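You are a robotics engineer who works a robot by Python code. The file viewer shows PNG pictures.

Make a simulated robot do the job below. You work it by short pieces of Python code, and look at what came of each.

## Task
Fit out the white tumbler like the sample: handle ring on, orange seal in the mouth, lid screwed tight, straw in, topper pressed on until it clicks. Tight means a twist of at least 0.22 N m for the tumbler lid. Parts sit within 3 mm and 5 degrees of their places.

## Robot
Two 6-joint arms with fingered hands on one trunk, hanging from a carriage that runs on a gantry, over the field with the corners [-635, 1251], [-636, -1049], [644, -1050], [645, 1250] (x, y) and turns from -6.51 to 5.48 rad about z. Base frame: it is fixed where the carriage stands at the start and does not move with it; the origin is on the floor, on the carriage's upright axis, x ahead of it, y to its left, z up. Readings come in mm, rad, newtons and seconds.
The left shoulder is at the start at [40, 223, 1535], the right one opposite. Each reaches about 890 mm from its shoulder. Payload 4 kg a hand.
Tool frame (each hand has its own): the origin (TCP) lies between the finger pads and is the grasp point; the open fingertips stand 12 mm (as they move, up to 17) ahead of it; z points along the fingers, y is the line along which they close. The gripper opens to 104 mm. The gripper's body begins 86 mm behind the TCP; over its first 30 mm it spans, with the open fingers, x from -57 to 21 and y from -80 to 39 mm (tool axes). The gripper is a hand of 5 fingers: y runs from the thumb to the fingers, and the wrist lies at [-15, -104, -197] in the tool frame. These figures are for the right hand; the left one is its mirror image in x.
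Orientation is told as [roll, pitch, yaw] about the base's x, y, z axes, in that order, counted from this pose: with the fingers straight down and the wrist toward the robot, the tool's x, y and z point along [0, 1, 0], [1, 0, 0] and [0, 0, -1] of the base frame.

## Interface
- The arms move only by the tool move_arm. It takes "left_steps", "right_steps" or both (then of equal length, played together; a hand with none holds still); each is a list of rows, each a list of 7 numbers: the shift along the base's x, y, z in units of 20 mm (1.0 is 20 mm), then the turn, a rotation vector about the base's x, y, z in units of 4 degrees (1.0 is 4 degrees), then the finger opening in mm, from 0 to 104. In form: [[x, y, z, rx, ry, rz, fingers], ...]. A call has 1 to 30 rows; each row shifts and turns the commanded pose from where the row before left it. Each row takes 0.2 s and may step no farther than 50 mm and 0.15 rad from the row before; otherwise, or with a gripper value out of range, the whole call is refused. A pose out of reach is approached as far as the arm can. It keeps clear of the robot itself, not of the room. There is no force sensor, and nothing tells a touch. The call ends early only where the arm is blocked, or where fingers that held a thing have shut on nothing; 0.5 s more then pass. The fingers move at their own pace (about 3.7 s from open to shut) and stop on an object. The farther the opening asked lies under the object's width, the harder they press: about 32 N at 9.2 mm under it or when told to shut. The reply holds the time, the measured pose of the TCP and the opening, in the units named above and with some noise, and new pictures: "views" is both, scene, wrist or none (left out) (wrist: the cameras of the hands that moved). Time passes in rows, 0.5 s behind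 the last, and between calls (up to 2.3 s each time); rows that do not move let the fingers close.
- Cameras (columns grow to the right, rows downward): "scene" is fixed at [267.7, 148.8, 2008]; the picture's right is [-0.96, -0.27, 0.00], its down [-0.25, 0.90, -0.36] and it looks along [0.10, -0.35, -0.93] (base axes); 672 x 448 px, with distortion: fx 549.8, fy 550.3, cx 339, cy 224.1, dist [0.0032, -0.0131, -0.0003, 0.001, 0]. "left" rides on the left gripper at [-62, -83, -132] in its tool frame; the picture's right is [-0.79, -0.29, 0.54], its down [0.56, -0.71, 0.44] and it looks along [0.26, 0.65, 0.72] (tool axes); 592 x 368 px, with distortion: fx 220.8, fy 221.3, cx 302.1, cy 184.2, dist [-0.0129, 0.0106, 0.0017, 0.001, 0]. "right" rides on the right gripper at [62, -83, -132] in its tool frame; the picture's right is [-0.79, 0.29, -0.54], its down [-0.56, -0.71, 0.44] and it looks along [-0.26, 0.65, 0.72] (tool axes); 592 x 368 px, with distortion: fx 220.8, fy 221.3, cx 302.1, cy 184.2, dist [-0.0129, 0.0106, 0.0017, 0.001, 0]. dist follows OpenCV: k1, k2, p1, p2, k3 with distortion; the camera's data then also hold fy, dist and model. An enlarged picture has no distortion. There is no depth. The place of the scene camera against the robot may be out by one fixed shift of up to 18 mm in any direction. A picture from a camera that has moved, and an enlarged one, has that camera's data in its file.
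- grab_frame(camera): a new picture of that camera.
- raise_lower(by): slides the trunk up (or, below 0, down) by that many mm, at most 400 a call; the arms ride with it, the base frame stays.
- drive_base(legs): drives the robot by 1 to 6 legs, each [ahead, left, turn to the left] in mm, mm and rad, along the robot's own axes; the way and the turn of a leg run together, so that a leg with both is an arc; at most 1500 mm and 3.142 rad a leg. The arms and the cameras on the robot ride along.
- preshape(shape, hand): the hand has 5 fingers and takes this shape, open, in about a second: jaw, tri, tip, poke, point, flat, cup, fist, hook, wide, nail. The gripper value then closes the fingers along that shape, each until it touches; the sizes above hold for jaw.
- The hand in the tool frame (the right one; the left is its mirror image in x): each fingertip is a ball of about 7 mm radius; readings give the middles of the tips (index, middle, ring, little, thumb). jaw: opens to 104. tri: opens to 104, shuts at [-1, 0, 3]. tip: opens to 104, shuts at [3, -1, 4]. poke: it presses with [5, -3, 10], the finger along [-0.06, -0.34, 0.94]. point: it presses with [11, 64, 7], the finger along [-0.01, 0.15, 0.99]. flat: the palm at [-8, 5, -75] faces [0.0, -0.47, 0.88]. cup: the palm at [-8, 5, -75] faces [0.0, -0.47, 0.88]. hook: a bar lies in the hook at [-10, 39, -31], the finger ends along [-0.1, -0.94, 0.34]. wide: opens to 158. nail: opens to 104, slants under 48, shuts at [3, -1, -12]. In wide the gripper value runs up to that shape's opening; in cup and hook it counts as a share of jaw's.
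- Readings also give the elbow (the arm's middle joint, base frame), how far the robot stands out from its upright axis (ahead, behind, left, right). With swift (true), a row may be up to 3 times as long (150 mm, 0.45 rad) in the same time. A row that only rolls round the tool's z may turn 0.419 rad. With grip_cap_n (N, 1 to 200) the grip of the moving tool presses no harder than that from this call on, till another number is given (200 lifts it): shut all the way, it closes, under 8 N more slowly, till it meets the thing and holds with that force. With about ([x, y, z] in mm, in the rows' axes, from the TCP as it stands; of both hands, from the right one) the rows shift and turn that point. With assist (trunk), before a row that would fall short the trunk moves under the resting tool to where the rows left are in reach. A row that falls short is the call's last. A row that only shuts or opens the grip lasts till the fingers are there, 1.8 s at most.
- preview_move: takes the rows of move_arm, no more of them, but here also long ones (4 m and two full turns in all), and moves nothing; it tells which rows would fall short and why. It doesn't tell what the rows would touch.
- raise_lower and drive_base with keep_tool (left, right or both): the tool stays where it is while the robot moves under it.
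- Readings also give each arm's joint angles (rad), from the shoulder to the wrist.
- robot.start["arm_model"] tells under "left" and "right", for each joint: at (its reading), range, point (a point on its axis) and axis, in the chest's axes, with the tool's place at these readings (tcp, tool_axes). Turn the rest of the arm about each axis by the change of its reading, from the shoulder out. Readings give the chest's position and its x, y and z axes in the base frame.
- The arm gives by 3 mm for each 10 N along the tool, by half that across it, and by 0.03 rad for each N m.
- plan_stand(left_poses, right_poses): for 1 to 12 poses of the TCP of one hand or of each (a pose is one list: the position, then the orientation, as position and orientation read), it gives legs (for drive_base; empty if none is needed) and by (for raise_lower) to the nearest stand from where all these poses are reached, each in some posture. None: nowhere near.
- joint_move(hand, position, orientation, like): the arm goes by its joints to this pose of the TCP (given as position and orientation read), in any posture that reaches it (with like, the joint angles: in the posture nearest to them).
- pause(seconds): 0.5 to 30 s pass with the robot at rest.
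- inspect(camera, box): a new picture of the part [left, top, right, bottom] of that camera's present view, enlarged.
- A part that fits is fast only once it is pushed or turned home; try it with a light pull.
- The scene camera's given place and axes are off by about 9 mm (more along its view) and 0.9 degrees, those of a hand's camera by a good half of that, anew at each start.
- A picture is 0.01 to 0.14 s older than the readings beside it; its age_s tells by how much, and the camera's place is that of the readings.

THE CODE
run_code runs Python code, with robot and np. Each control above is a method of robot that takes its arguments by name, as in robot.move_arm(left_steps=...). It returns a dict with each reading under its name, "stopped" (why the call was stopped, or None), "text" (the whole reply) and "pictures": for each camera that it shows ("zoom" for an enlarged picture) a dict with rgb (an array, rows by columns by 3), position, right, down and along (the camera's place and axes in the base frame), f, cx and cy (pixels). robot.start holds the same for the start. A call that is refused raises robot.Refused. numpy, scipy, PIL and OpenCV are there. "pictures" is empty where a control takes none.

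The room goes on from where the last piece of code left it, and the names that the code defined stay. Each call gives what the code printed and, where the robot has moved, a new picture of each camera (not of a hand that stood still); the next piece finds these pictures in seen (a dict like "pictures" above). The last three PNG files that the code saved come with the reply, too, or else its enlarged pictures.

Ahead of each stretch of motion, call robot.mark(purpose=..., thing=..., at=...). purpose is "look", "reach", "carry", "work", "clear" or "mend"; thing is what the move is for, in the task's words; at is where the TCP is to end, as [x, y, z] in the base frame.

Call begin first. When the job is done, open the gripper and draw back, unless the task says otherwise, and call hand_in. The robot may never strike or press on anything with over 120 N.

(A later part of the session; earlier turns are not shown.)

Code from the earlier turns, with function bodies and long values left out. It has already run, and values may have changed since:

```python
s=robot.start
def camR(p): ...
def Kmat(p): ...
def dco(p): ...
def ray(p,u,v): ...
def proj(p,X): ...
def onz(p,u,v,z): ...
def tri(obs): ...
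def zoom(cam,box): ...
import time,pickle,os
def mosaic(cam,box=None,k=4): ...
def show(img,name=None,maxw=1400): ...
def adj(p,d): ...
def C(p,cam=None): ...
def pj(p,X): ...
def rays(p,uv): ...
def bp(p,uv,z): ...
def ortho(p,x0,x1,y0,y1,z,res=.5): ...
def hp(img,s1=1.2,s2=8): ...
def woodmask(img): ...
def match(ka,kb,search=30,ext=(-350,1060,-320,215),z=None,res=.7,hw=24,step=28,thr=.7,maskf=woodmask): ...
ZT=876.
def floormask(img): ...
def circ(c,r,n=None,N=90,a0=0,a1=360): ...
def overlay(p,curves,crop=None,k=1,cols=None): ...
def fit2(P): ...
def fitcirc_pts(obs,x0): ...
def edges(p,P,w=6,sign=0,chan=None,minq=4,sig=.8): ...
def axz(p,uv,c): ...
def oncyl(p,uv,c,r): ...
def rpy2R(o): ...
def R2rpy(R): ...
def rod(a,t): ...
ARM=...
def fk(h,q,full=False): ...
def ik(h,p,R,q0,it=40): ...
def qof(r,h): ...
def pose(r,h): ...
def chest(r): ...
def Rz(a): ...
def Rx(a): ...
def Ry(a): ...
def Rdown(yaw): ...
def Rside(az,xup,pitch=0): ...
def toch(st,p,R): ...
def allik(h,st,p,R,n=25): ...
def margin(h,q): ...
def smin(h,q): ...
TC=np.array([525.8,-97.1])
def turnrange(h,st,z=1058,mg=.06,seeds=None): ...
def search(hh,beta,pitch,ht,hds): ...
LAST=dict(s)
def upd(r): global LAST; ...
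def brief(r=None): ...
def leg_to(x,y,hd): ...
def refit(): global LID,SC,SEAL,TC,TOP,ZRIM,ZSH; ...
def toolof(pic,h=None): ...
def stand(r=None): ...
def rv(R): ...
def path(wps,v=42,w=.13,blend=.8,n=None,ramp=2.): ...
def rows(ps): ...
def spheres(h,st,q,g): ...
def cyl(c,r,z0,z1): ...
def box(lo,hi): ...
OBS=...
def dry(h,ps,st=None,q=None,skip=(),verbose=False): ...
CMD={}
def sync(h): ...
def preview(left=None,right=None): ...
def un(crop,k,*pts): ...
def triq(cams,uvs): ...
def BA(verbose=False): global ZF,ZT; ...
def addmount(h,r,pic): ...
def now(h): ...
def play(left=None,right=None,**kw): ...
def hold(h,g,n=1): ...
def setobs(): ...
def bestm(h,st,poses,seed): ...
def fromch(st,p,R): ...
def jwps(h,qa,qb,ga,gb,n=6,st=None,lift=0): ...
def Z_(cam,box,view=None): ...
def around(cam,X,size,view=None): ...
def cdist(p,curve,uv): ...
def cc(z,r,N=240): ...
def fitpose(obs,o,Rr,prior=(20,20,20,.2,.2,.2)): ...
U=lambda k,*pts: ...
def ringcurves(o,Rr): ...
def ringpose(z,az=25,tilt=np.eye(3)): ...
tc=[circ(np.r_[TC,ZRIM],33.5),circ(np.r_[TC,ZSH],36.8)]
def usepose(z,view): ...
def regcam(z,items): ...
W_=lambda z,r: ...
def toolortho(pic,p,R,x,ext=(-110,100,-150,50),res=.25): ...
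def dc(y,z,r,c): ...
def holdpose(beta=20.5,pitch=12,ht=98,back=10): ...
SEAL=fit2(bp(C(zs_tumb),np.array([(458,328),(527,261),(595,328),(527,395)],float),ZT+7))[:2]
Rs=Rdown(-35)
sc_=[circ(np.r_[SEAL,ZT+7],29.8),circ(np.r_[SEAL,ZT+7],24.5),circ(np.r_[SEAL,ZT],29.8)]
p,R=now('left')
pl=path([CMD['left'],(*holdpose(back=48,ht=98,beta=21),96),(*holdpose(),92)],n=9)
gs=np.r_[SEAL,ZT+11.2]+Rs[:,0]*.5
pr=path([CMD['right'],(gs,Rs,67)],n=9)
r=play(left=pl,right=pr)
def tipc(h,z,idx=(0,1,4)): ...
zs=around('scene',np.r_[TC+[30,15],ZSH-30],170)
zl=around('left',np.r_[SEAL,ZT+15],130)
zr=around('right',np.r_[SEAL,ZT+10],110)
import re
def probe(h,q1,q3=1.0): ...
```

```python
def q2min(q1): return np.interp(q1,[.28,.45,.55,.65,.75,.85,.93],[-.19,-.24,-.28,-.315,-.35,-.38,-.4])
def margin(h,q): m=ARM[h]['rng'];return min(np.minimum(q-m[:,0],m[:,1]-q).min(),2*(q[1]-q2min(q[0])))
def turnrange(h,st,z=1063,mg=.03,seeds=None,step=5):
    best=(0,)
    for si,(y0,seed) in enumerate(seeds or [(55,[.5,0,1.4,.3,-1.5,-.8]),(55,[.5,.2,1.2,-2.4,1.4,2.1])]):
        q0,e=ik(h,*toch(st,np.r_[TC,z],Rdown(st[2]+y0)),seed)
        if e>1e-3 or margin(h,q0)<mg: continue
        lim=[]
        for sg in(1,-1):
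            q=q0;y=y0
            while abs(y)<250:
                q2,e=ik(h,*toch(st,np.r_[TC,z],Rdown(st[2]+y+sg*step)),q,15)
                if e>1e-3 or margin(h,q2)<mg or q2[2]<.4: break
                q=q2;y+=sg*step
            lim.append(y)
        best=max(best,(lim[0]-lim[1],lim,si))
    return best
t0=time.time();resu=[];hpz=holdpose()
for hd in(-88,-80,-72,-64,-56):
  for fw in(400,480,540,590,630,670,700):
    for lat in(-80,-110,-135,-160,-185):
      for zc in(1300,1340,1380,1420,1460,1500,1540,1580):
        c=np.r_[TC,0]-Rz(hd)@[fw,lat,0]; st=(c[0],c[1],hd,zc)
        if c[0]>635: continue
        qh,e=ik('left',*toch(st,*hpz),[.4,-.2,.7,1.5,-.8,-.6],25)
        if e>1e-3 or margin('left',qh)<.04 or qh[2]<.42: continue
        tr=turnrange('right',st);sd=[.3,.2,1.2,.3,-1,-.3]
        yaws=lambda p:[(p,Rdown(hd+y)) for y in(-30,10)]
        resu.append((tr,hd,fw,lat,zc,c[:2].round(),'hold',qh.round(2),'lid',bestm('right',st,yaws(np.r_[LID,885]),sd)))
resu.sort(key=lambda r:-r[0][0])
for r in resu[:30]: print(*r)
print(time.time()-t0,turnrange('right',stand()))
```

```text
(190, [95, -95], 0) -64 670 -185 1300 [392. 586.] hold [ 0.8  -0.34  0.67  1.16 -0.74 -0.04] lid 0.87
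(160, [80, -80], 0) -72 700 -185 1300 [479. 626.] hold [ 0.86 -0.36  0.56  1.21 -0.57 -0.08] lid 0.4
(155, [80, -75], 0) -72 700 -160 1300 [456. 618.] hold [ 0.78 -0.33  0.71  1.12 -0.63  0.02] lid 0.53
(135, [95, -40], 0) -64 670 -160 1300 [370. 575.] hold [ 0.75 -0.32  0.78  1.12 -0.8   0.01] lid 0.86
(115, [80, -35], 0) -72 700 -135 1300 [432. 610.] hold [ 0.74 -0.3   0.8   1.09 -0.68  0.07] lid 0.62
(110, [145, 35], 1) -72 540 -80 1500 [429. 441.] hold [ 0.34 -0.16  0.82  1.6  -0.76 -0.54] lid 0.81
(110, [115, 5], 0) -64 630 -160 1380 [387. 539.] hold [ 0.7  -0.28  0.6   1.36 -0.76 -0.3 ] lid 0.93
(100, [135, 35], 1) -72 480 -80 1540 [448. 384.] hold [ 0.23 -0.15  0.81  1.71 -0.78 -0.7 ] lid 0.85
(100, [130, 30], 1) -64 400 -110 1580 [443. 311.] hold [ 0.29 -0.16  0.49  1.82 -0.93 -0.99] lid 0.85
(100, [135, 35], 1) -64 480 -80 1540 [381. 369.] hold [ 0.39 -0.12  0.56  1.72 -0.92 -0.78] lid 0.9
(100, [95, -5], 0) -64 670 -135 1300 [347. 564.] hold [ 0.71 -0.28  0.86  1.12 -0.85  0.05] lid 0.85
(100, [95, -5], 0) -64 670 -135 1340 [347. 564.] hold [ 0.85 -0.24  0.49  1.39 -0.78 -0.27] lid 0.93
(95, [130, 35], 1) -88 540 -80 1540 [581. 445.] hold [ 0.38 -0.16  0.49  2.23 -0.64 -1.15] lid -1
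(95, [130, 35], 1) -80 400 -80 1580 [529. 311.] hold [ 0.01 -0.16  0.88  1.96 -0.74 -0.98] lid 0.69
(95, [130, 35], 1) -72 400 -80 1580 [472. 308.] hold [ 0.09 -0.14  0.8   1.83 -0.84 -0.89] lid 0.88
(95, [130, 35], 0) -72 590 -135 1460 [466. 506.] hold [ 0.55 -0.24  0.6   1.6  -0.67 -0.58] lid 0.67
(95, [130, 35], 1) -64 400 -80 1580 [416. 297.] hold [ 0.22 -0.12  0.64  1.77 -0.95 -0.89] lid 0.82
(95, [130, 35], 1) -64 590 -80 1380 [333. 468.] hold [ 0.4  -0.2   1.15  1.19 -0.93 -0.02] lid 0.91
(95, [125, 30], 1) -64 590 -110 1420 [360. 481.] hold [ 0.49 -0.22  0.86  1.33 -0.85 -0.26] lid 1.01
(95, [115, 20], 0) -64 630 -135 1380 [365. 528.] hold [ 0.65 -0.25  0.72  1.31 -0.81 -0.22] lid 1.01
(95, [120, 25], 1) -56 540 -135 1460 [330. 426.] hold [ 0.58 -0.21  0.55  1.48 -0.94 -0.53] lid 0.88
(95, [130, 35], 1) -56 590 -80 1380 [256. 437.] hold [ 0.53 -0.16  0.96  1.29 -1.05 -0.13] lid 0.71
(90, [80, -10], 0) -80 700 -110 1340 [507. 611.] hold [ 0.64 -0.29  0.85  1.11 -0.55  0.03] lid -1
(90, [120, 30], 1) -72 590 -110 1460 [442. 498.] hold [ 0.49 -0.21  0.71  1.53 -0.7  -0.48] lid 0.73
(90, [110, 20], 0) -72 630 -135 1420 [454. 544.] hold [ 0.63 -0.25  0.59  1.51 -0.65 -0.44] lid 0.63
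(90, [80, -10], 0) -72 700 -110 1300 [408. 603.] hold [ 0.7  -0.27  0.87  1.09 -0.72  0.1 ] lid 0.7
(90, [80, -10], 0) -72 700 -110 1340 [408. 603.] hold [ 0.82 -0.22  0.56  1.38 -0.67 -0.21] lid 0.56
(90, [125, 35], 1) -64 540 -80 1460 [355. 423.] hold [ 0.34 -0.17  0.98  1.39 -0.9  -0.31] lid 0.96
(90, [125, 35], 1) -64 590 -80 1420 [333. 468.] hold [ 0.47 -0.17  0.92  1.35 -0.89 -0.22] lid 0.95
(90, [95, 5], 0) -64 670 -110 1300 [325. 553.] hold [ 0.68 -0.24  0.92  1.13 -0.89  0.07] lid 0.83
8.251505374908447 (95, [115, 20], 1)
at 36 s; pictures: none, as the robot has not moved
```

```python
t0=time.time();resu=[]
for hd in(-72,-66,-60,-54,-48):
  for fw in(610,635,660,685):
    for lat in(-180,-195,-210,-225):
      for zc in(1200,1230,1260,1290,1320,1350):
        c=np.r_[TC,0]-Rz(hd)@[fw,lat,0]; st=(c[0],c[1],hd,zc)
        qh,e=ik('left',*toch(st,*hpz),[.7,-.3,.7,1.2,-.8,-.1],25)
        if e>1e-3 or margin('left',qh)<.03 or qh[2]<.42: continue
        tr=turnrange('right',st,seeds=[(35,[.7,0,1.4,.3,-1.5,-.8])]);sd=[.6,.2,1.2,.3,-1,-.3]
        yaws=lambda p,ys:[(p,Rdown(hd+y)) for y in ys]
        qm=ik('right',*toch(st,np.r_[TC,1063],Rdown(hd-45)),[.8,-.3,1.2,-.8,-1.5,.8])[0]
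        resu.append((tr,hd,fw,lat,zc,c[:2].round(),'hold',qh[:3].round(2),round(margin('left',qh),2),'r-45',qm[:2].round(2),'lid',bestm('right',st,yaws(np.r_[LID,885],[30]),sd),'straw',bestm('right',st,[(np.array([170,-75,885.]),Ry(20)@Rdown(-93))],sd),'top',bestm('right',st,yaws(np.r_[TOP,875],[-30,0]),sd)))
resu.sort(key=lambda r:-r[0][0])
for r in resu[:40]: print(*r)
```

```text
(205, [100, -105], 0) -60 660 -210 1290 [372. 579.] hold [ 0.88 -0.36  0.54] 0.04 r-45 [ 0.86 -0.29] lid 0.72 straw 0.55 top -1
(200, [100, -100], 0) -60 660 -180 1290 [346. 564.] hold [ 0.79 -0.33  0.73] 0.06 r-45 [ 0.86 -0.35] lid 0.74 straw 0.52 top 0.1
(200, [100, -100], 0) -60 660 -195 1290 [359. 572.] hold [ 0.83 -0.35  0.65] 0.04 r-45 [ 0.86 -0.32] lid 0.73 straw 0.53 top -1
(175, [85, -90], 0) -66 685 -195 1290 [419. 608.] hold [ 0.88 -0.35  0.55] 0.05 r-45 [ 0.93 -0.29] lid -1 straw 0.66 top -1
(175, [90, -85], 0) -60 685 -180 1260 [333. 586.] hold [ 0.94 -0.32  0.56] 0.08 r-45 [ 0.99 -0.32] lid 0.66 straw 0.46 top -1
(175, [85, -90], 0) -60 685 -195 1230 [346. 594.] hold [ 0.9  -0.36  0.7 ] 0.04 r-45 [ 1.04 -0.29] lid 0.61 straw 0.39 top -1
(170, [85, -85], 0) -66 685 -180 1290 [406. 602.] hold [ 0.83 -0.34  0.65] 0.06 r-45 [ 0.94 -0.32] lid 0.36 straw 0.64 top -1
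(170, [85, -85], 0) -60 685 -180 1230 [333. 586.] hold [ 0.87 -0.35  0.77] 0.06 r-45 [ 1.04 -0.32] lid 0.62 straw 0.38 top -1
(170, [80, -90], 0) -54 660 -180 1260 [278. 543.] hold [ 0.9  -0.31  0.64] 0.09 r-45 [ 0.92 -0.35] lid 0.84 straw 0.35 top 0.72
(170, [80, -90], 0) -54 660 -195 1260 [290. 551.] hold [ 0.95 -0.33  0.53] 0.07 r-45 [ 0.92 -0.32] lid 0.83 straw 0.35 top 0.66
(170, [85, -85], 0) -54 685 -180 1200 [263. 563.] hold [ 1.   -0.32  0.63] 0.08 r-45 [ 1.1  -0.32] lid 0.68 straw 0.21 top 0.68
(170, [85, -85], 0) -54 685 -195 1200 [275. 572.] hold [ 1.06 -0.33  0.52] 0.07 r-45 [ 1.1  -0.29] lid 0.67 straw 0.22 top 0.61
(160, [75, -85], 0) -54 635 -195 1290 [304. 531.] hold [ 0.8  -0.35  0.71] 0.04 r-45 [ 0.8  -0.35] lid 0.95 straw 0.42 top 0.74
(155, [70, -85], 0) -54 660 -195 1230 [290. 551.] hold [ 0.87 -0.36  0.76] 0.04 r-45 [ 0.97 -0.32] lid 0.81 straw 0.27 top 0.73
(150, [70, -80], 0) -54 660 -180 1230 [278. 543.] hold [ 0.85 -0.34  0.82] 0.06 r-45 [ 0.98 -0.35] lid 0.83 straw 0.26 top 0.79
(145, [65, -80], 0) -48 635 -195 1260 [240. 505.] hold [ 0.92 -0.33  0.59] 0.07 r-45 [ 0.85 -0.35] lid 0.77 straw 0.26 top 0.91
(135, [60, -75], 0) -54 660 -180 1200 [278. 543.] hold [ 0.83 -0.36  0.93] 0.03 r-45 [ 1.04 -0.35] lid 0.81 straw 0.18 top 0.76
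(135, [60, -75], 0) -48 660 -180 1200 [212. 514.] hold [ 0.98 -0.31  0.67] 0.09 r-45 [ 1.04 -0.35] lid 0.71 straw 0.11 top 0.76
(135, [60, -75], 0) -48 660 -195 1200 [223. 524.] hold [ 1.02 -0.33  0.58] 0.07 r-45 [ 1.04 -0.32] lid 0.76 straw 0.11 top 0.76
(125, [50, -75], 0) -48 635 -195 1230 [240. 505.] hold [ 0.86 -0.35  0.79] 0.05 r-45 [ 0.91 -0.35] lid -1 straw 0.17 top 0.86
(125, [50, -75], 0) -48 635 -210 1230 [251. 515.] hold [ 0.89 -0.37  0.72] 0.03 r-45 [ 0.91 -0.31] lid -1 straw 0.17 top 0.86
(105, [95, -10], 0) -60 635 -180 1350 [358. 543.] hold [ 0.8  -0.3   0.52] 0.1 r-45 [ 0.7  -0.37] lid 0.85 straw 0.67 top -1
(100, [85, -15], 0) -54 635 -180 1320 [292. 522.] hold [ 0.9  -0.29  0.44] 0.11 r-45 [ 0.75 -0.37] lid 0.95 straw 0.5 top 0.71
(95, [75, -20], 0) -54 635 -180 1290 [292. 522.] hold [ 0.77 -0.33  0.77] 0.05 r-45 [ 0.8  -0.38] lid 0.95 straw 0.41 top 0.8
(95, [65, -30], 0) -48 635 -180 1260 [229. 495.] hold [ 0.88 -0.31  0.68] 0.09 r-45 [ 0.86 -0.38] lid 0.71 straw 0.26 top 0.9
(90, [80, -10], 0) -54 610 -195 1350 [319. 511.] hold [ 0.83 -0.31  0.46] 0.09 r-45 [ 0.63 -0.37] lid 1.03 straw 0.59 top 0.69
(85, [50, -35], 0) -48 635 -180 1230 [229. 495.] hold [ 0.83 -0.33  0.84] 0.07 r-45 [ 0.92 -0.38] lid -1 straw 0.17 top 0.85
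(80, [80, 0], 0) -54 610 -180 1350 [307. 502.] hold [ 0.75 -0.3   0.6 ] 0.1 r-45 [ 0.63 -0.4 ] lid 1.01 straw 0.58 top 0.75
(75, [60, -15], 0) -48 610 -195 1290 [257. 487.] hold [ 0.78 -0.34  0.74] 0.03 r-45 [ 0.74 -0.38] lid 0.59 straw 0.33 top 1.0
(75, [35, -40], 0) -48 635 -180 1200 [229. 495.] hold [ 0.82 -0.35  0.96] 0.04 r-45 [ 0.98 -0.37] lid -1 straw 0.08 top 0.8
(70, [70, 0], 0) -48 610 -180 1320 [245. 477.] hold [ 0.85 -0.29  0.53] 0.11 r-45 [ 0.68 -0.4 ] lid 0.76 straw 0.43 top 1.0
(65, [60, -5], 0) -48 610 -180 1290 [245. 477.] hold [ 0.75 -0.32  0.8 ] 0.05 r-45 [ 0.74 -0.4 ] lid 0.49 straw 0.34 top 0.99
at 36 s; pictures: none, as the robot has not moved
```

```python
ST3=(359,572,-60,1297)
def play(left=None,right=None,check=True,**kw):
    d={h:rows(ps) for h,ps in(('left',left),('right',right)) if ps is not None};n=max(len(v) for v in d.values())
    for h in d: d[h]+=[[0.]*6+[d[h][-1][6]]]*(n-len(d[h]))
    a={h+'_steps':v for h,v in d.items()}
    if check:
        t=robot.preview_move(**a)['text']
        if 'every row is in reach' not in t: raise RuntimeError('not run: '+t)
    r=upd(robot.move_arm(**a,**kw))
    for h,ps in(('left',left),('right',right)):
        if ps is None: continue
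        CMD[h]=ps[-1];p,R=now(h)
        print(h,'at',p.round(1),'err',(p-CMD[h][0]).round(2),'rot err mrad',(rv(R@CMD[h][1].T)*1000).round(1),'open',r[h+'_opening'],'q',qof(r,h),'tips',[r[h+'_fingertips'][i] for i in(0,1,4)])
    print('t',r['t'],'stopped',r['stopped'],'chest',r['chest position'],{k:v for k,v in r.items() if k not in s and k!='pictures' and 'allow a turn' not in k})
    return r
pr=path([CMD['right'],(gs,Rs,65)],n=4)
r=play(right=pr)
zl=around('left',np.r_[SEAL,ZT+15],130);zr=around('right',np.r_[SEAL,ZT+10],110)
show(overlay(zl,sc_+tipc('right',zl),k=1.6));show(overlay(zr,sc_+tipc('right',zr),k=1.8))
```

```text
right at [ 395.8 -114.4  872.6] err [-0.29 -1.15  0.92] rot err mrad [-0.5  3.6  1.3] open 66.6 q [ 0.442  0.147  1.121  0.607 -1.115 -0.873] tips [[8.7, 39.8, 5.2], [-9.4, 39.3, 4.2], [0.6, -41.3, 2.9]]
t 37.5 stopped None chest [506.7, 524.7, 1425.1] {}
at 37 s; pictures: scene, right, v047_img.png, v048_img.png
```

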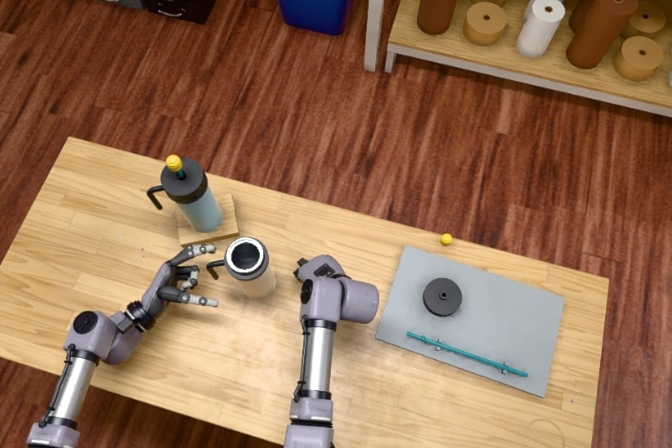

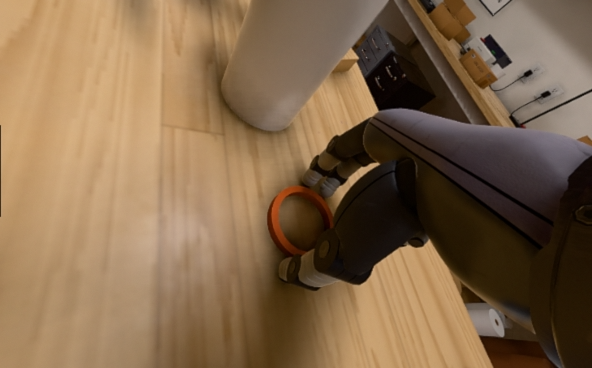

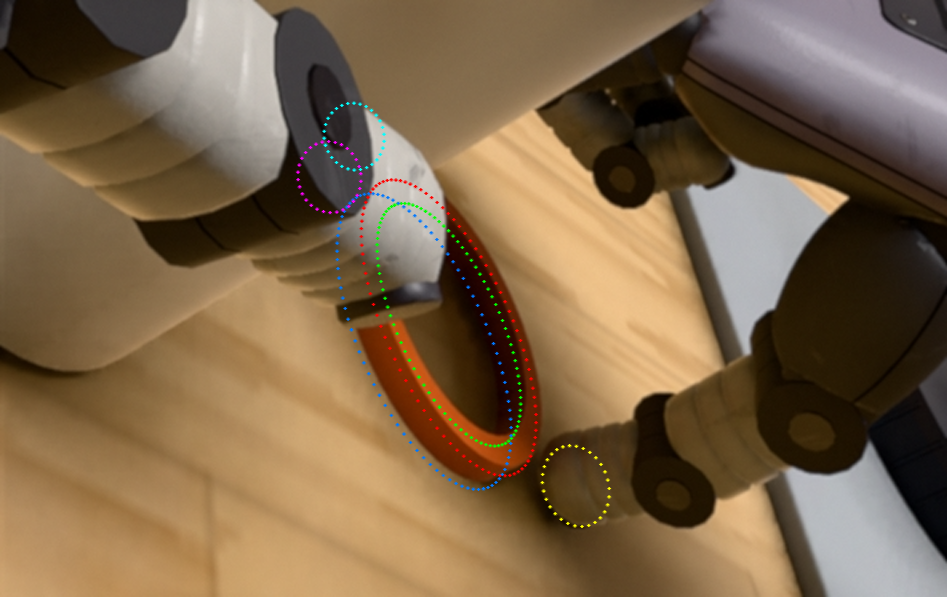

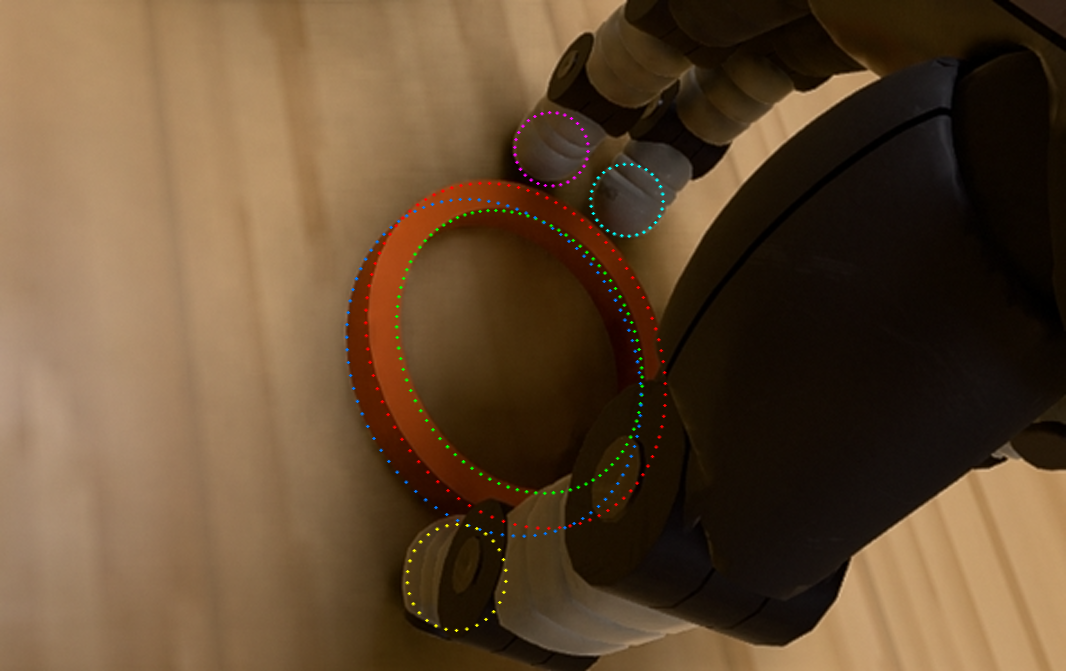

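```python
pc=CMD['right'][0]+[.2,.6,-1.6]
r=play(right=[CMD['right'],(pc,Rs,63),(pc,Rs,48)],grip_cap_n=8)
zl=around('left',np.r_[SEAL,ZT+15],130);zr=around('right',np.r_[SEAL,ZT+10],110)
show(overlay(zl,sc_+tipc('right',zl),k=1.6));show(overlay(zr,sc_+tipc('right',zr),k=1.8))
```

```text
right at [ 397.  -114.1  872.2] err [ 0.68 -1.52  2.17] rot err mrad [-2.5  2.2  1.5] open 52.9 q [ 0.44   0.145  1.122  0.607 -1.114 -0.874] tips [[9.3, 33.6, 3.4], [-10.1, 33.7, 4.3], [-0.2, -35.0, 2.6]]
t 38.9 stopped None chest [506.8, 524.4, 1425.1] {}
at 39 s; pictures: scene, right, v049_img.png, v050_img.png
```

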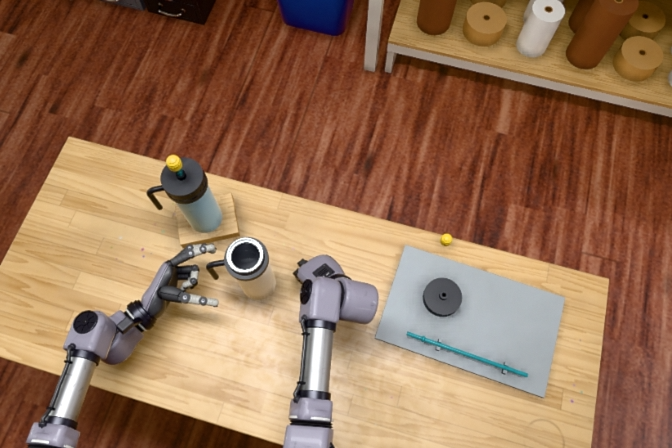

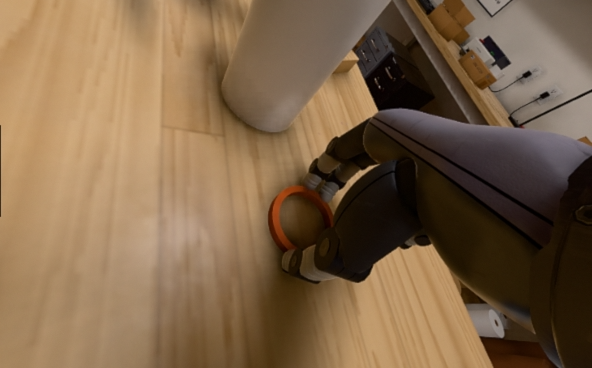

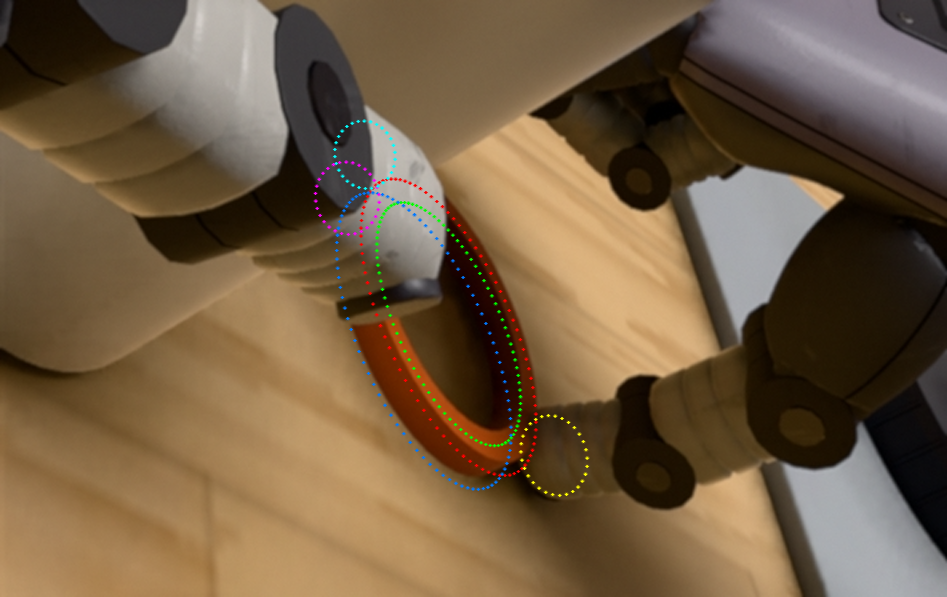

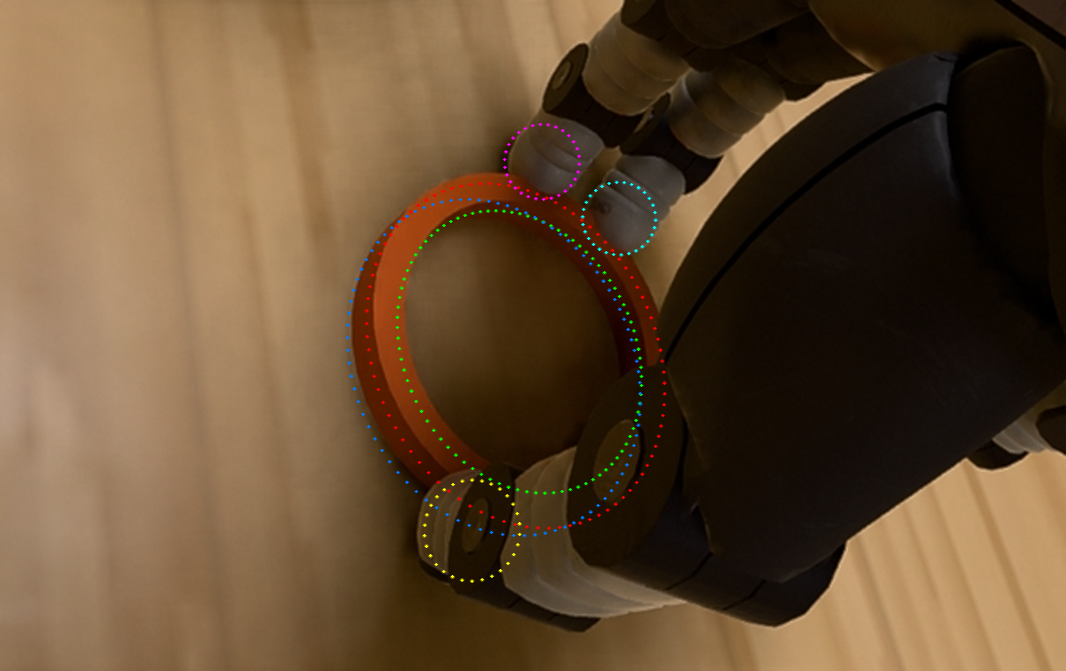

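```python
robot.mark(purpose='carry',thing='orange seal',at=[float(TC[0]),float(TC[1]),float(ZRIM+11)])
pc=CMD['right'][0]
r=play(right=[CMD['right']]+[(pc+[0,0,z],Rs,48) for z in(4,11,22,36,48,54)])
p,R=now('right');So=Rs.T@(np.r_[SEAL,ZT]-np.array([396.2,-113.2,872.2]));SR=Rs.T
def sealc(o,Rr): n=Rr[:,2];return [circ(o+7*n,29.8,n),circ(o+7*n,24.5,n),circ(o,29.8,n)]
zl=around('left',p+R@So,130);zr=around('right',p+R@So,110)
show(overlay(zl,sealc(p+R@So,R@SR),k=1.6));show(overlay(zr,sealc(p+R@So,R@SR),k=1.8))
```

```text
right at [ 396.5 -113.   924.6] err [ 0.23 -0.4   0.59] rot err mrad [0.1 6.3 2. ] open 52.1 q [ 0.417  0.159  1.319  0.581 -1.262 -0.77 ] tips [[8.6, 33.7, 3.9], [-10.1, 33.7, 4.3], [-0.2, -35.0, 2.6]]
t 40.5 stopped None chest [506.8, 524.7, 1425.1] {}
at 41 s; pictures: scene, right, v051_img.png, v052_img.png
```

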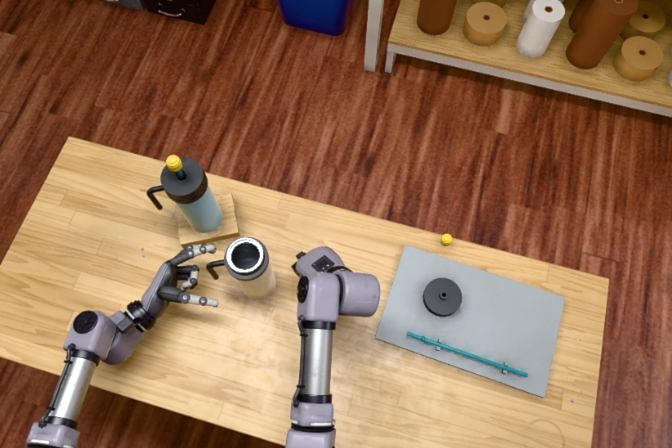

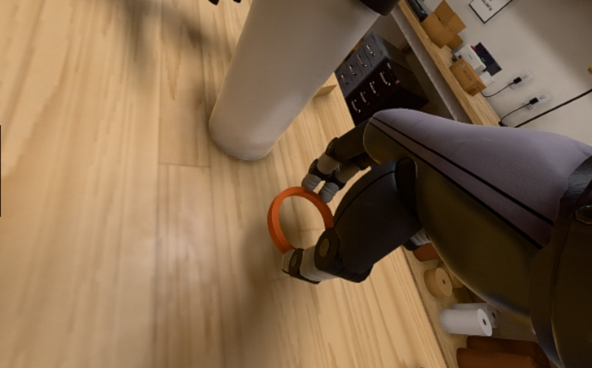

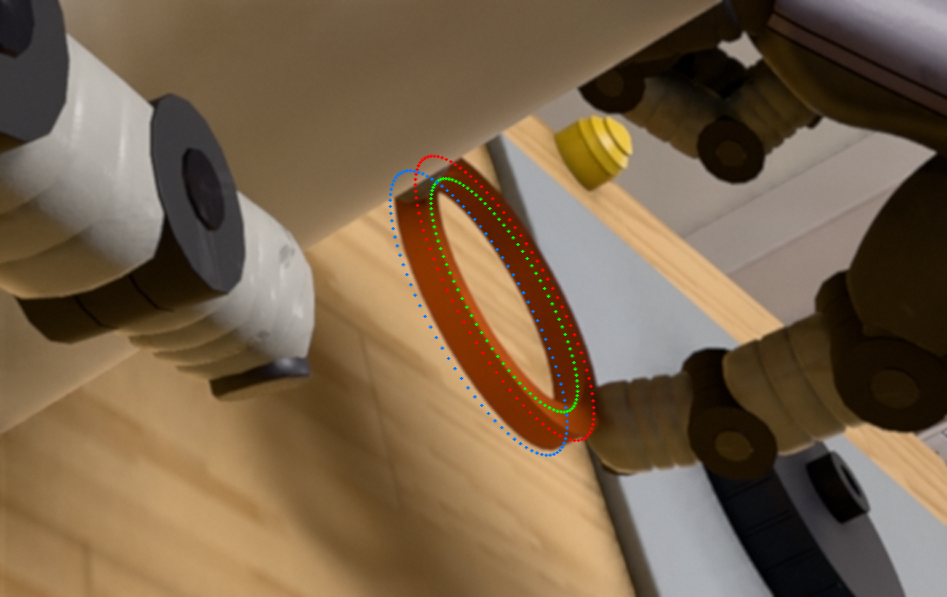

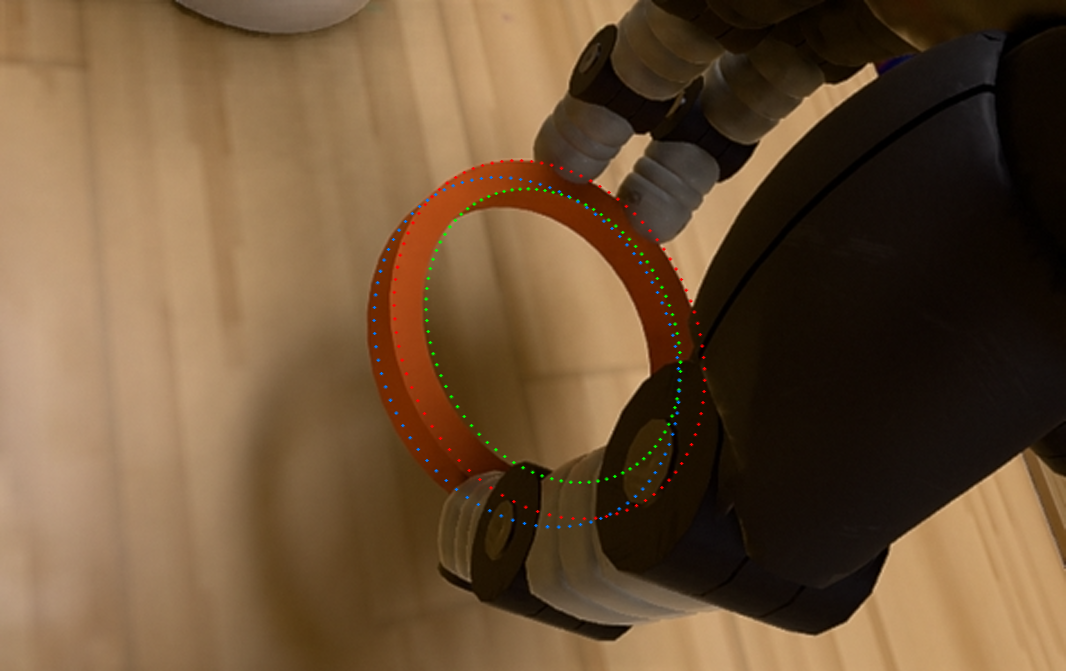

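```python
OBS['tumbler']=cyl(TC,43,0,ZRIM)
Rs2=Rdown(-28);tgt=np.r_[TC,ZRIM+8]-Rs2@So
pr=path([CMD['right'],(np.r_[SEAL+[5,0],ZRIM+45],Rs,48),(tgt+[-12,0,22],Rs2,48),(tgt,Rs2,48,.45)],v=36,blend=.7)
dry('right',pr);r=play(right=pr)
p,R=now('right')
zl=around('left',np.r_[TC,ZRIM],100);zr=around('right',np.r_[TC,ZRIM+3],105);zs=around('scene',np.r_[TC,ZRIM+3],130)
tc2=[circ(np.r_[TC,ZRIM],33.5)]
show(overlay(zl,sealc(p+R@So,R@SR)+tc2,k=2));show(overlay(zr,sealc(p+R@So,R@SR)+tc2,k=2));show(overlay(zs,sealc(p+R@So,R@SR)+tc2,k=1.3))
```

```text
right 12 rows; ik err 0.0000 margin 0.28 dq 0.09 q [ 0.58 -0.11  1.57  0.34 -1.67 -0.66] {'table': (52.6, 'index', 0), 'tumbler': (8.8, 'middle', 12)}
right at [ 520.3  -96.9 1080.4] err [ 0.1  -0.23  0.41] rot err mrad [-1.7  4.5 -5.3] open 51.9 q [ 0.583 -0.119  1.571  0.332 -1.665 -0.658] tips [[8.6, 33.7, 3.9], [-10.1, 33.7, 4.3], [-0.2, -35.0, 2.6]]
t 43.4 stopped None chest [506.8, 524.6, 1425.1] {}
at 43 s; pictures: scene, right, v053_img.png, v054_img.png, v055_img.png
```

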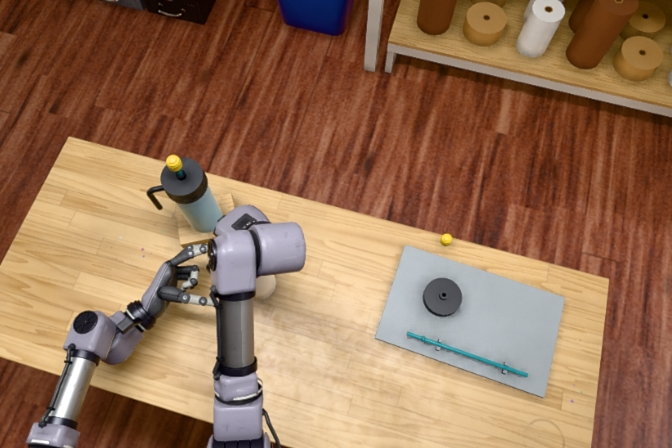

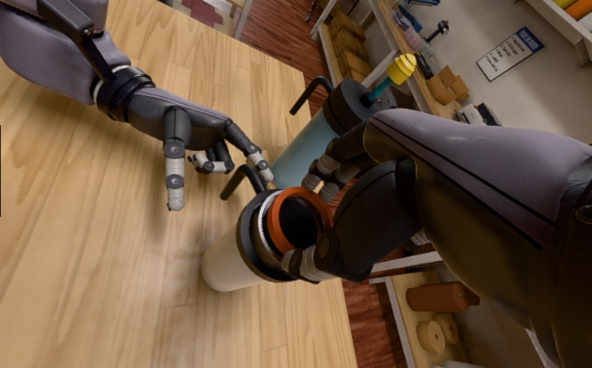

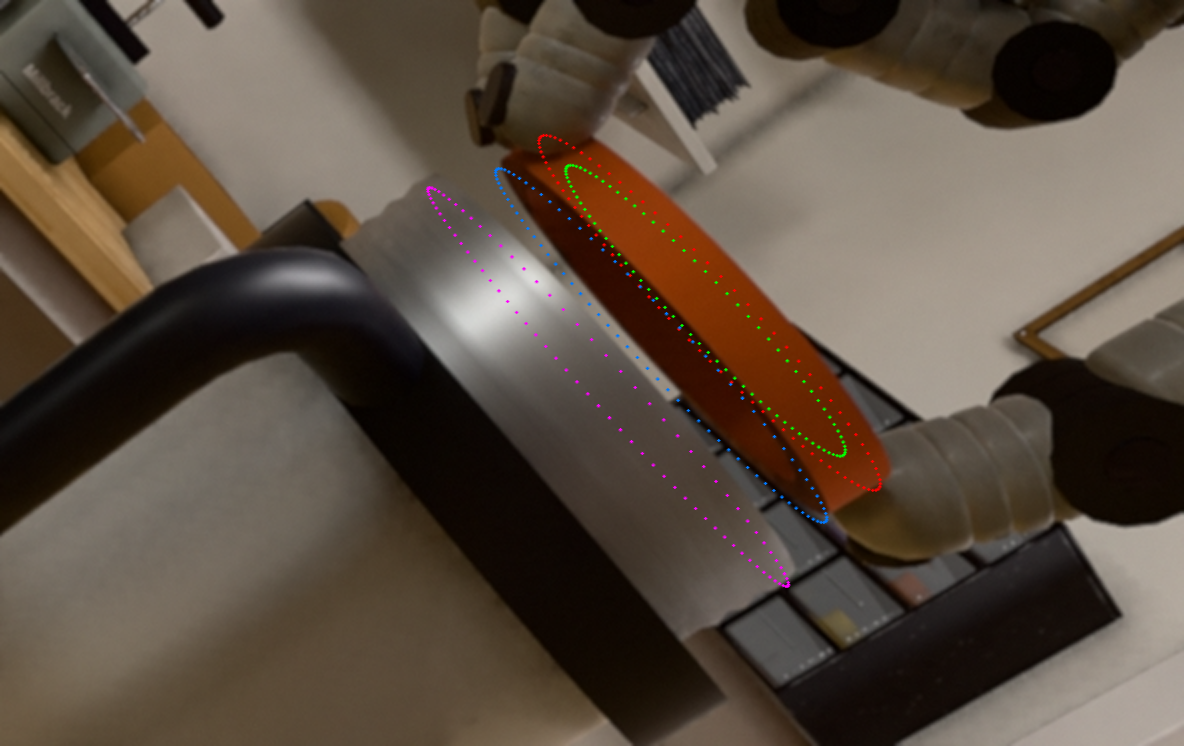

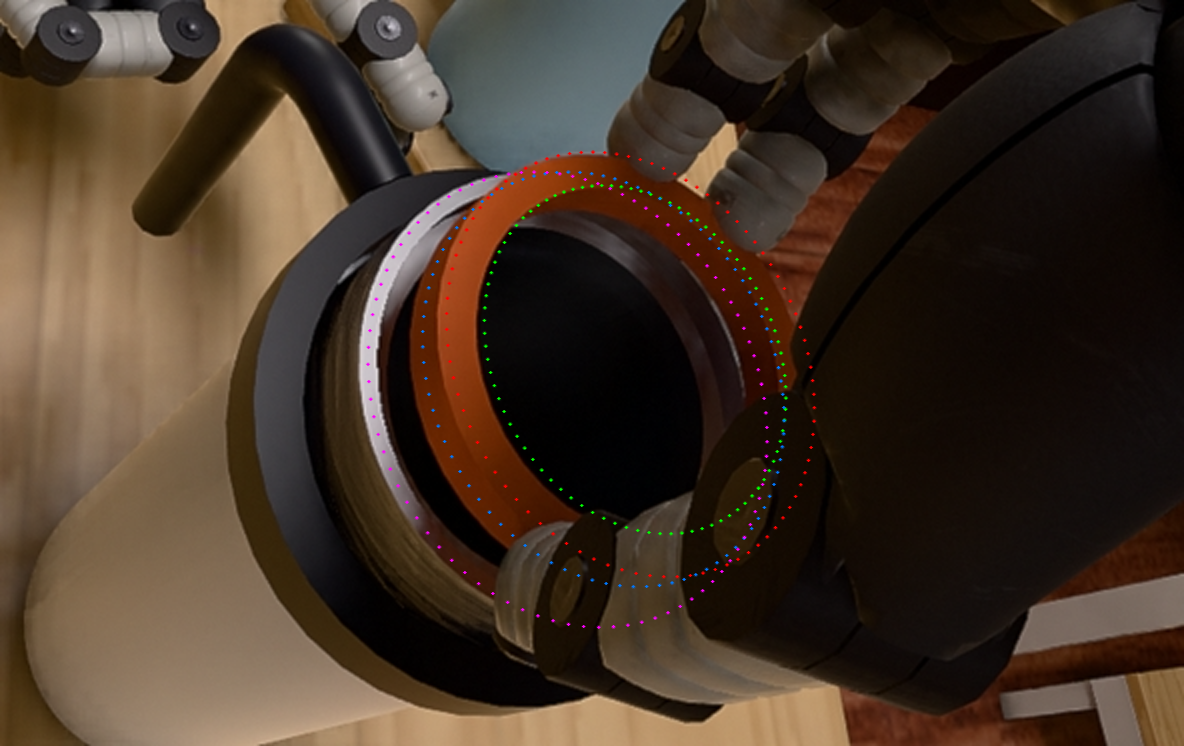

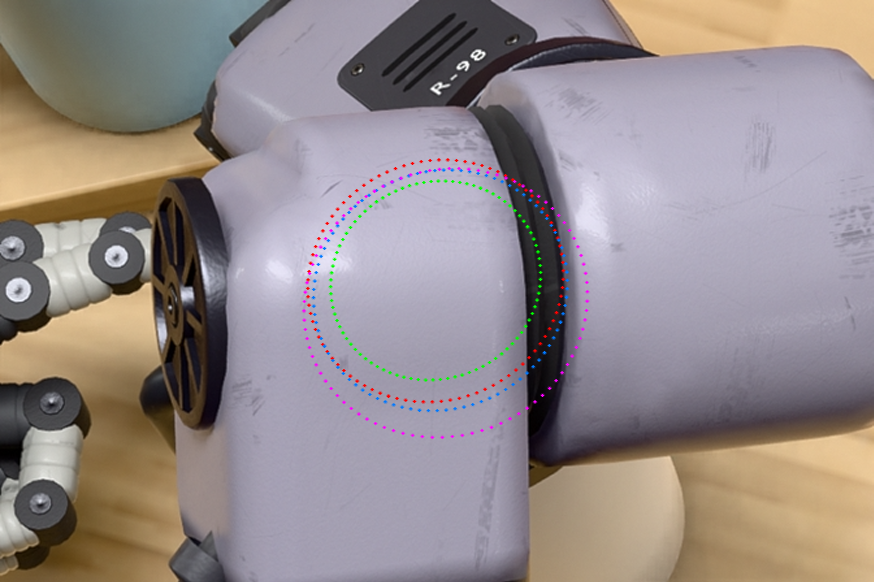

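```python
zl2=regcam(zl,[(W_(ZRIM,33.5),U(2,(433,176),(560,277),(620,343),(675,403),(770,525),(795,575)))])
zr2=regcam(zr,[(W_(ZRIM,33.5),U(2,(495,176),(420,207),(378,266),(360,370),(380,470),(420,540),(485,592)))])
obs=[(zr2,cc(7,29.8),U(2,(590,154),(505,180),(455,245),(438,335),(458,430),(520,510),(700,195),(780,285))),
     (zr2,cc(7,24.5),U(2,(477,320),(490,255),(500,430),(560,500))),(zr2,cc(0,29.8),U(2,(411,350),(437,460),(495,540))),
     (zl2,cc(0,29.8),U(2,(501,163),(575,277),(660,378),(740,458),(829,514))),(zl2,cc(7,29.8),U(2,(620,158),(700,229),(790,322),(860,405),(890,470)))]
o2,Rr2=fitpose(obs,p+R@So,R@SR,prior=(2,2,2,.03,.03,.03));print(o2-np.r_[TC,ZRIM],Rr2[:,2])
show(overlay(zl2,sealc(o2,Rr2)+tc2,k=1.6));show(overlay(zr2,sealc(o2,Rr2)+tc2,k=1.6))
```

```text
reg [ 0.18  0.03  0.08 -0.42  1.81  1.32] median 0.22
reg [-0.01 -0.23  0.02  1.3   0.05 -0.11] median 0.29
fit median 0.22 max 1.19 n 25
[-0.374 -0.393  7.888] [-0.019 -0.013  1.   ]
at 43 s; pictures: v056_img.png, v057_img.png
```

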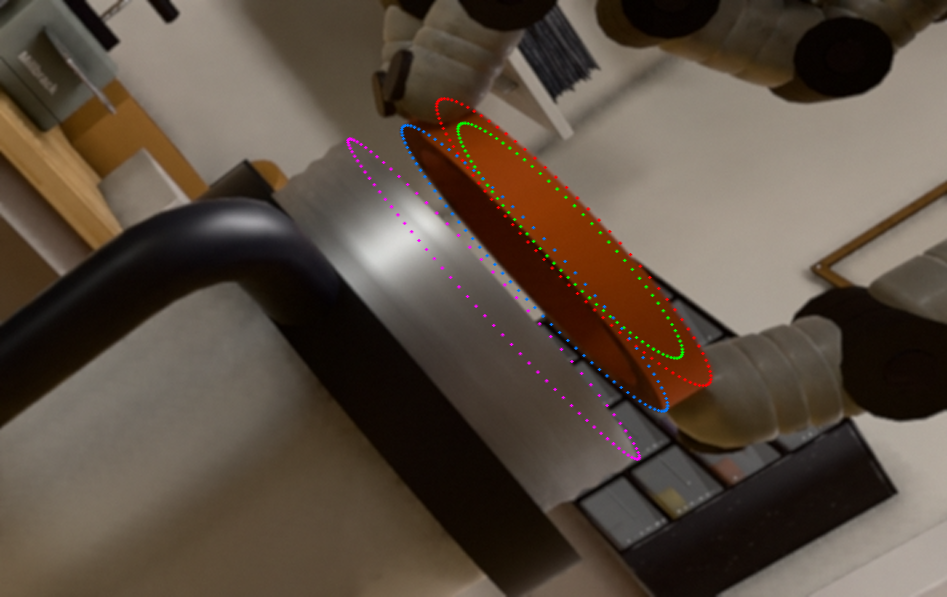

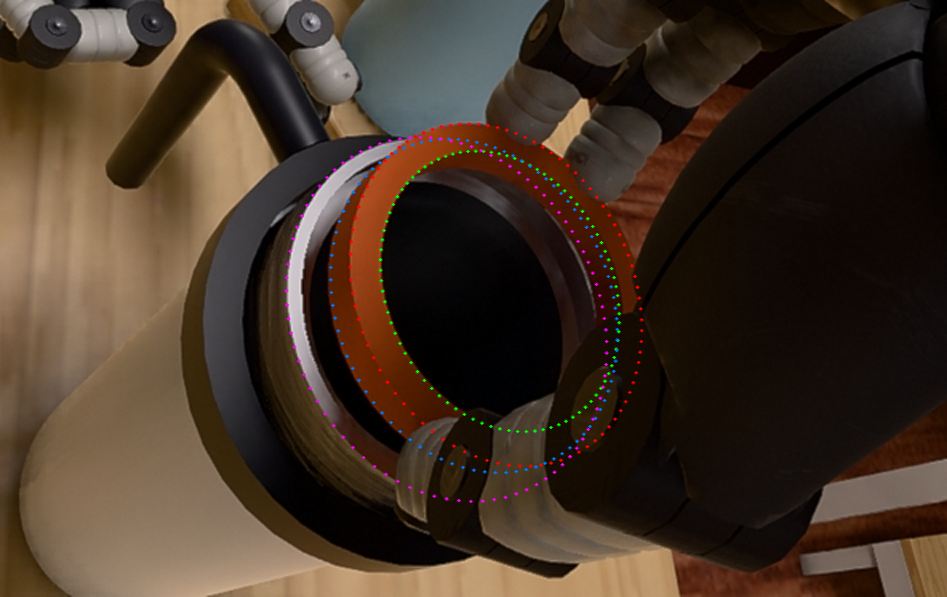

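```python
pc,Rc,_=CMD['right']
r=play(right=[CMD['right']]+[(pc+[.35,.35,-z],Rc,48) for z in(3.5,7,9,9.8)])
zl=around('left',np.r_[TC,ZRIM],100);zr=around('right',np.r_[TC,ZRIM+3],105)
show(overlay(zl,[],k=1.8));show(overlay(zr,[],k=1.8))
```

```text
right at [ 521.2  -98.5 1071.5] err [ 0.7  -2.14  1.25] rot err mrad [-3.7  2.8 -4.7] open 52.1 q [ 0.572 -0.117  1.555  0.333 -1.639 -0.667] tips [[8.6, 33.7, 3.9], [-9.8, 32.0, 2.4], [-0.2, -35.0, 2.6]]
t 44.5 stopped None chest [506.8, 524.5, 1425.1] {}
at 44 s; pictures: scene, right, v058_img.png, v059_img.png
```

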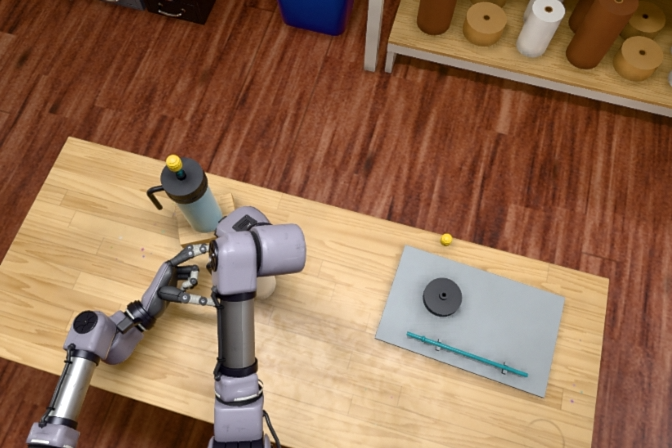

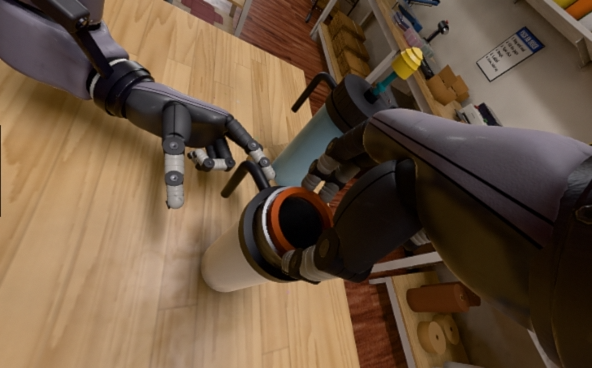

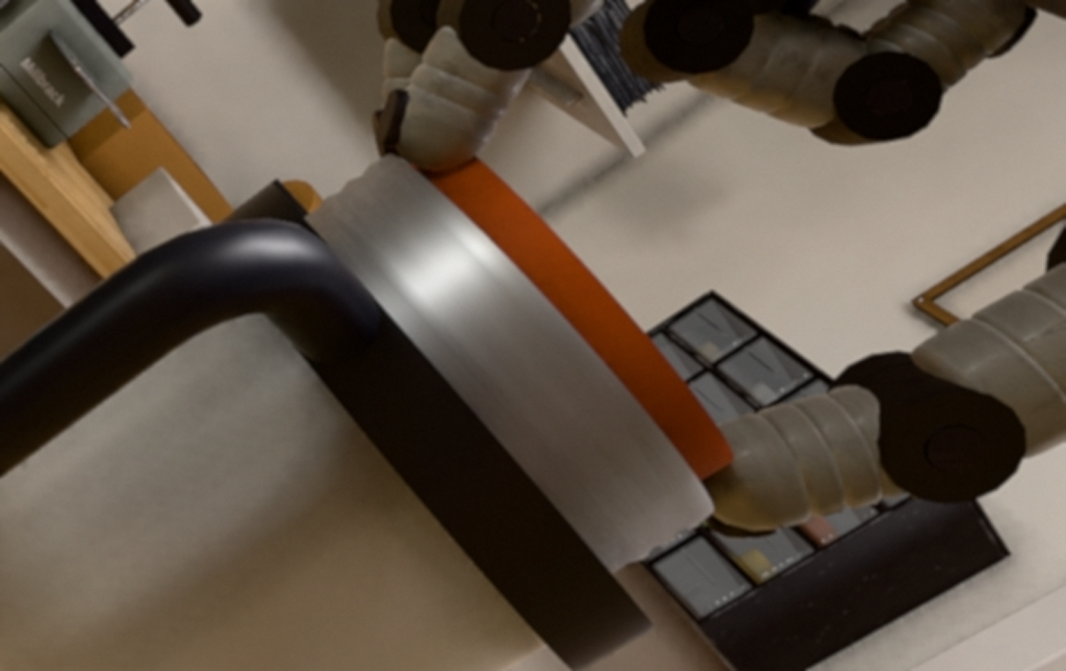

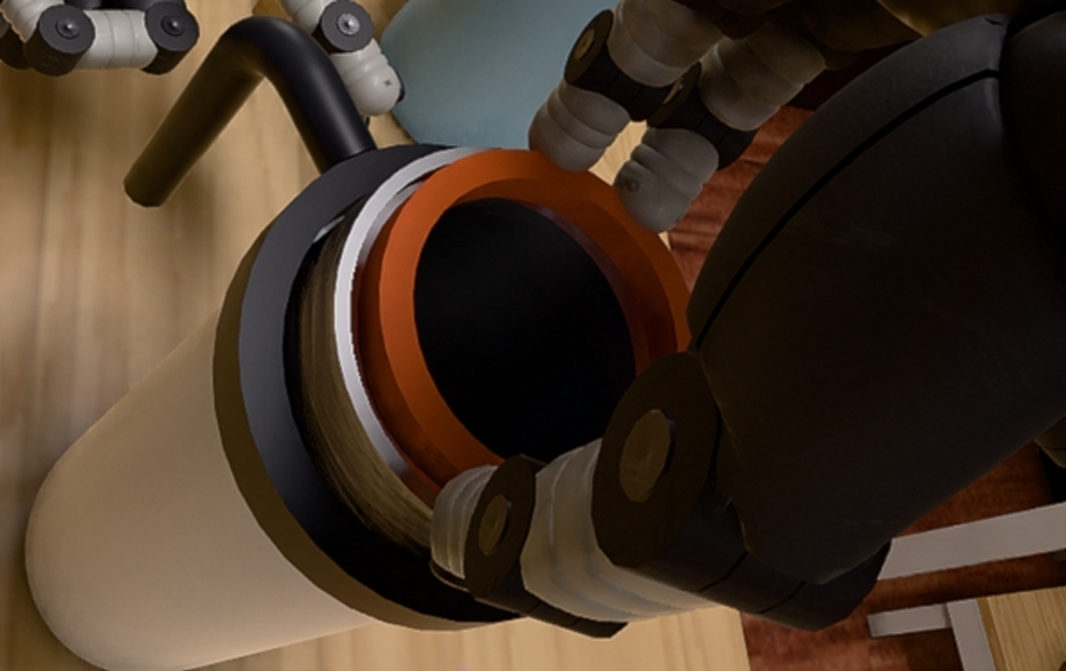

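```python
pc,Rc,_=CMD['right']
r=play(right=[CMD['right'],(pc,Rc,61),(pc+[0,0,3],Rc,64),(pc+[0,0,8],Rc,64)])
zl=around('left',np.r_[TC,ZRIM],100);zr=around('right',np.r_[TC,ZRIM+3],105)
show(overlay(zl,[],k=1.8));show(overlay(zr,[],k=1.8))
```

```text
right at [ 521.   -97.5 1077.8] err [ 0.52 -1.09 -0.39] rot err mrad [-1.2  4.7 -6.5] open 64.9 q [ 0.579 -0.12   1.566  0.328 -1.658 -0.66 ] tips [[9.6, 38.9, 4.0], [-10.2, 40.2, 4.7], [0.3, -41.2, 2.7]]
t 46.4 stopped None chest [506.8, 524.7, 1425.0] {}
at 46 s; pictures: scene, right, v060_img.png, v061_img.png
```

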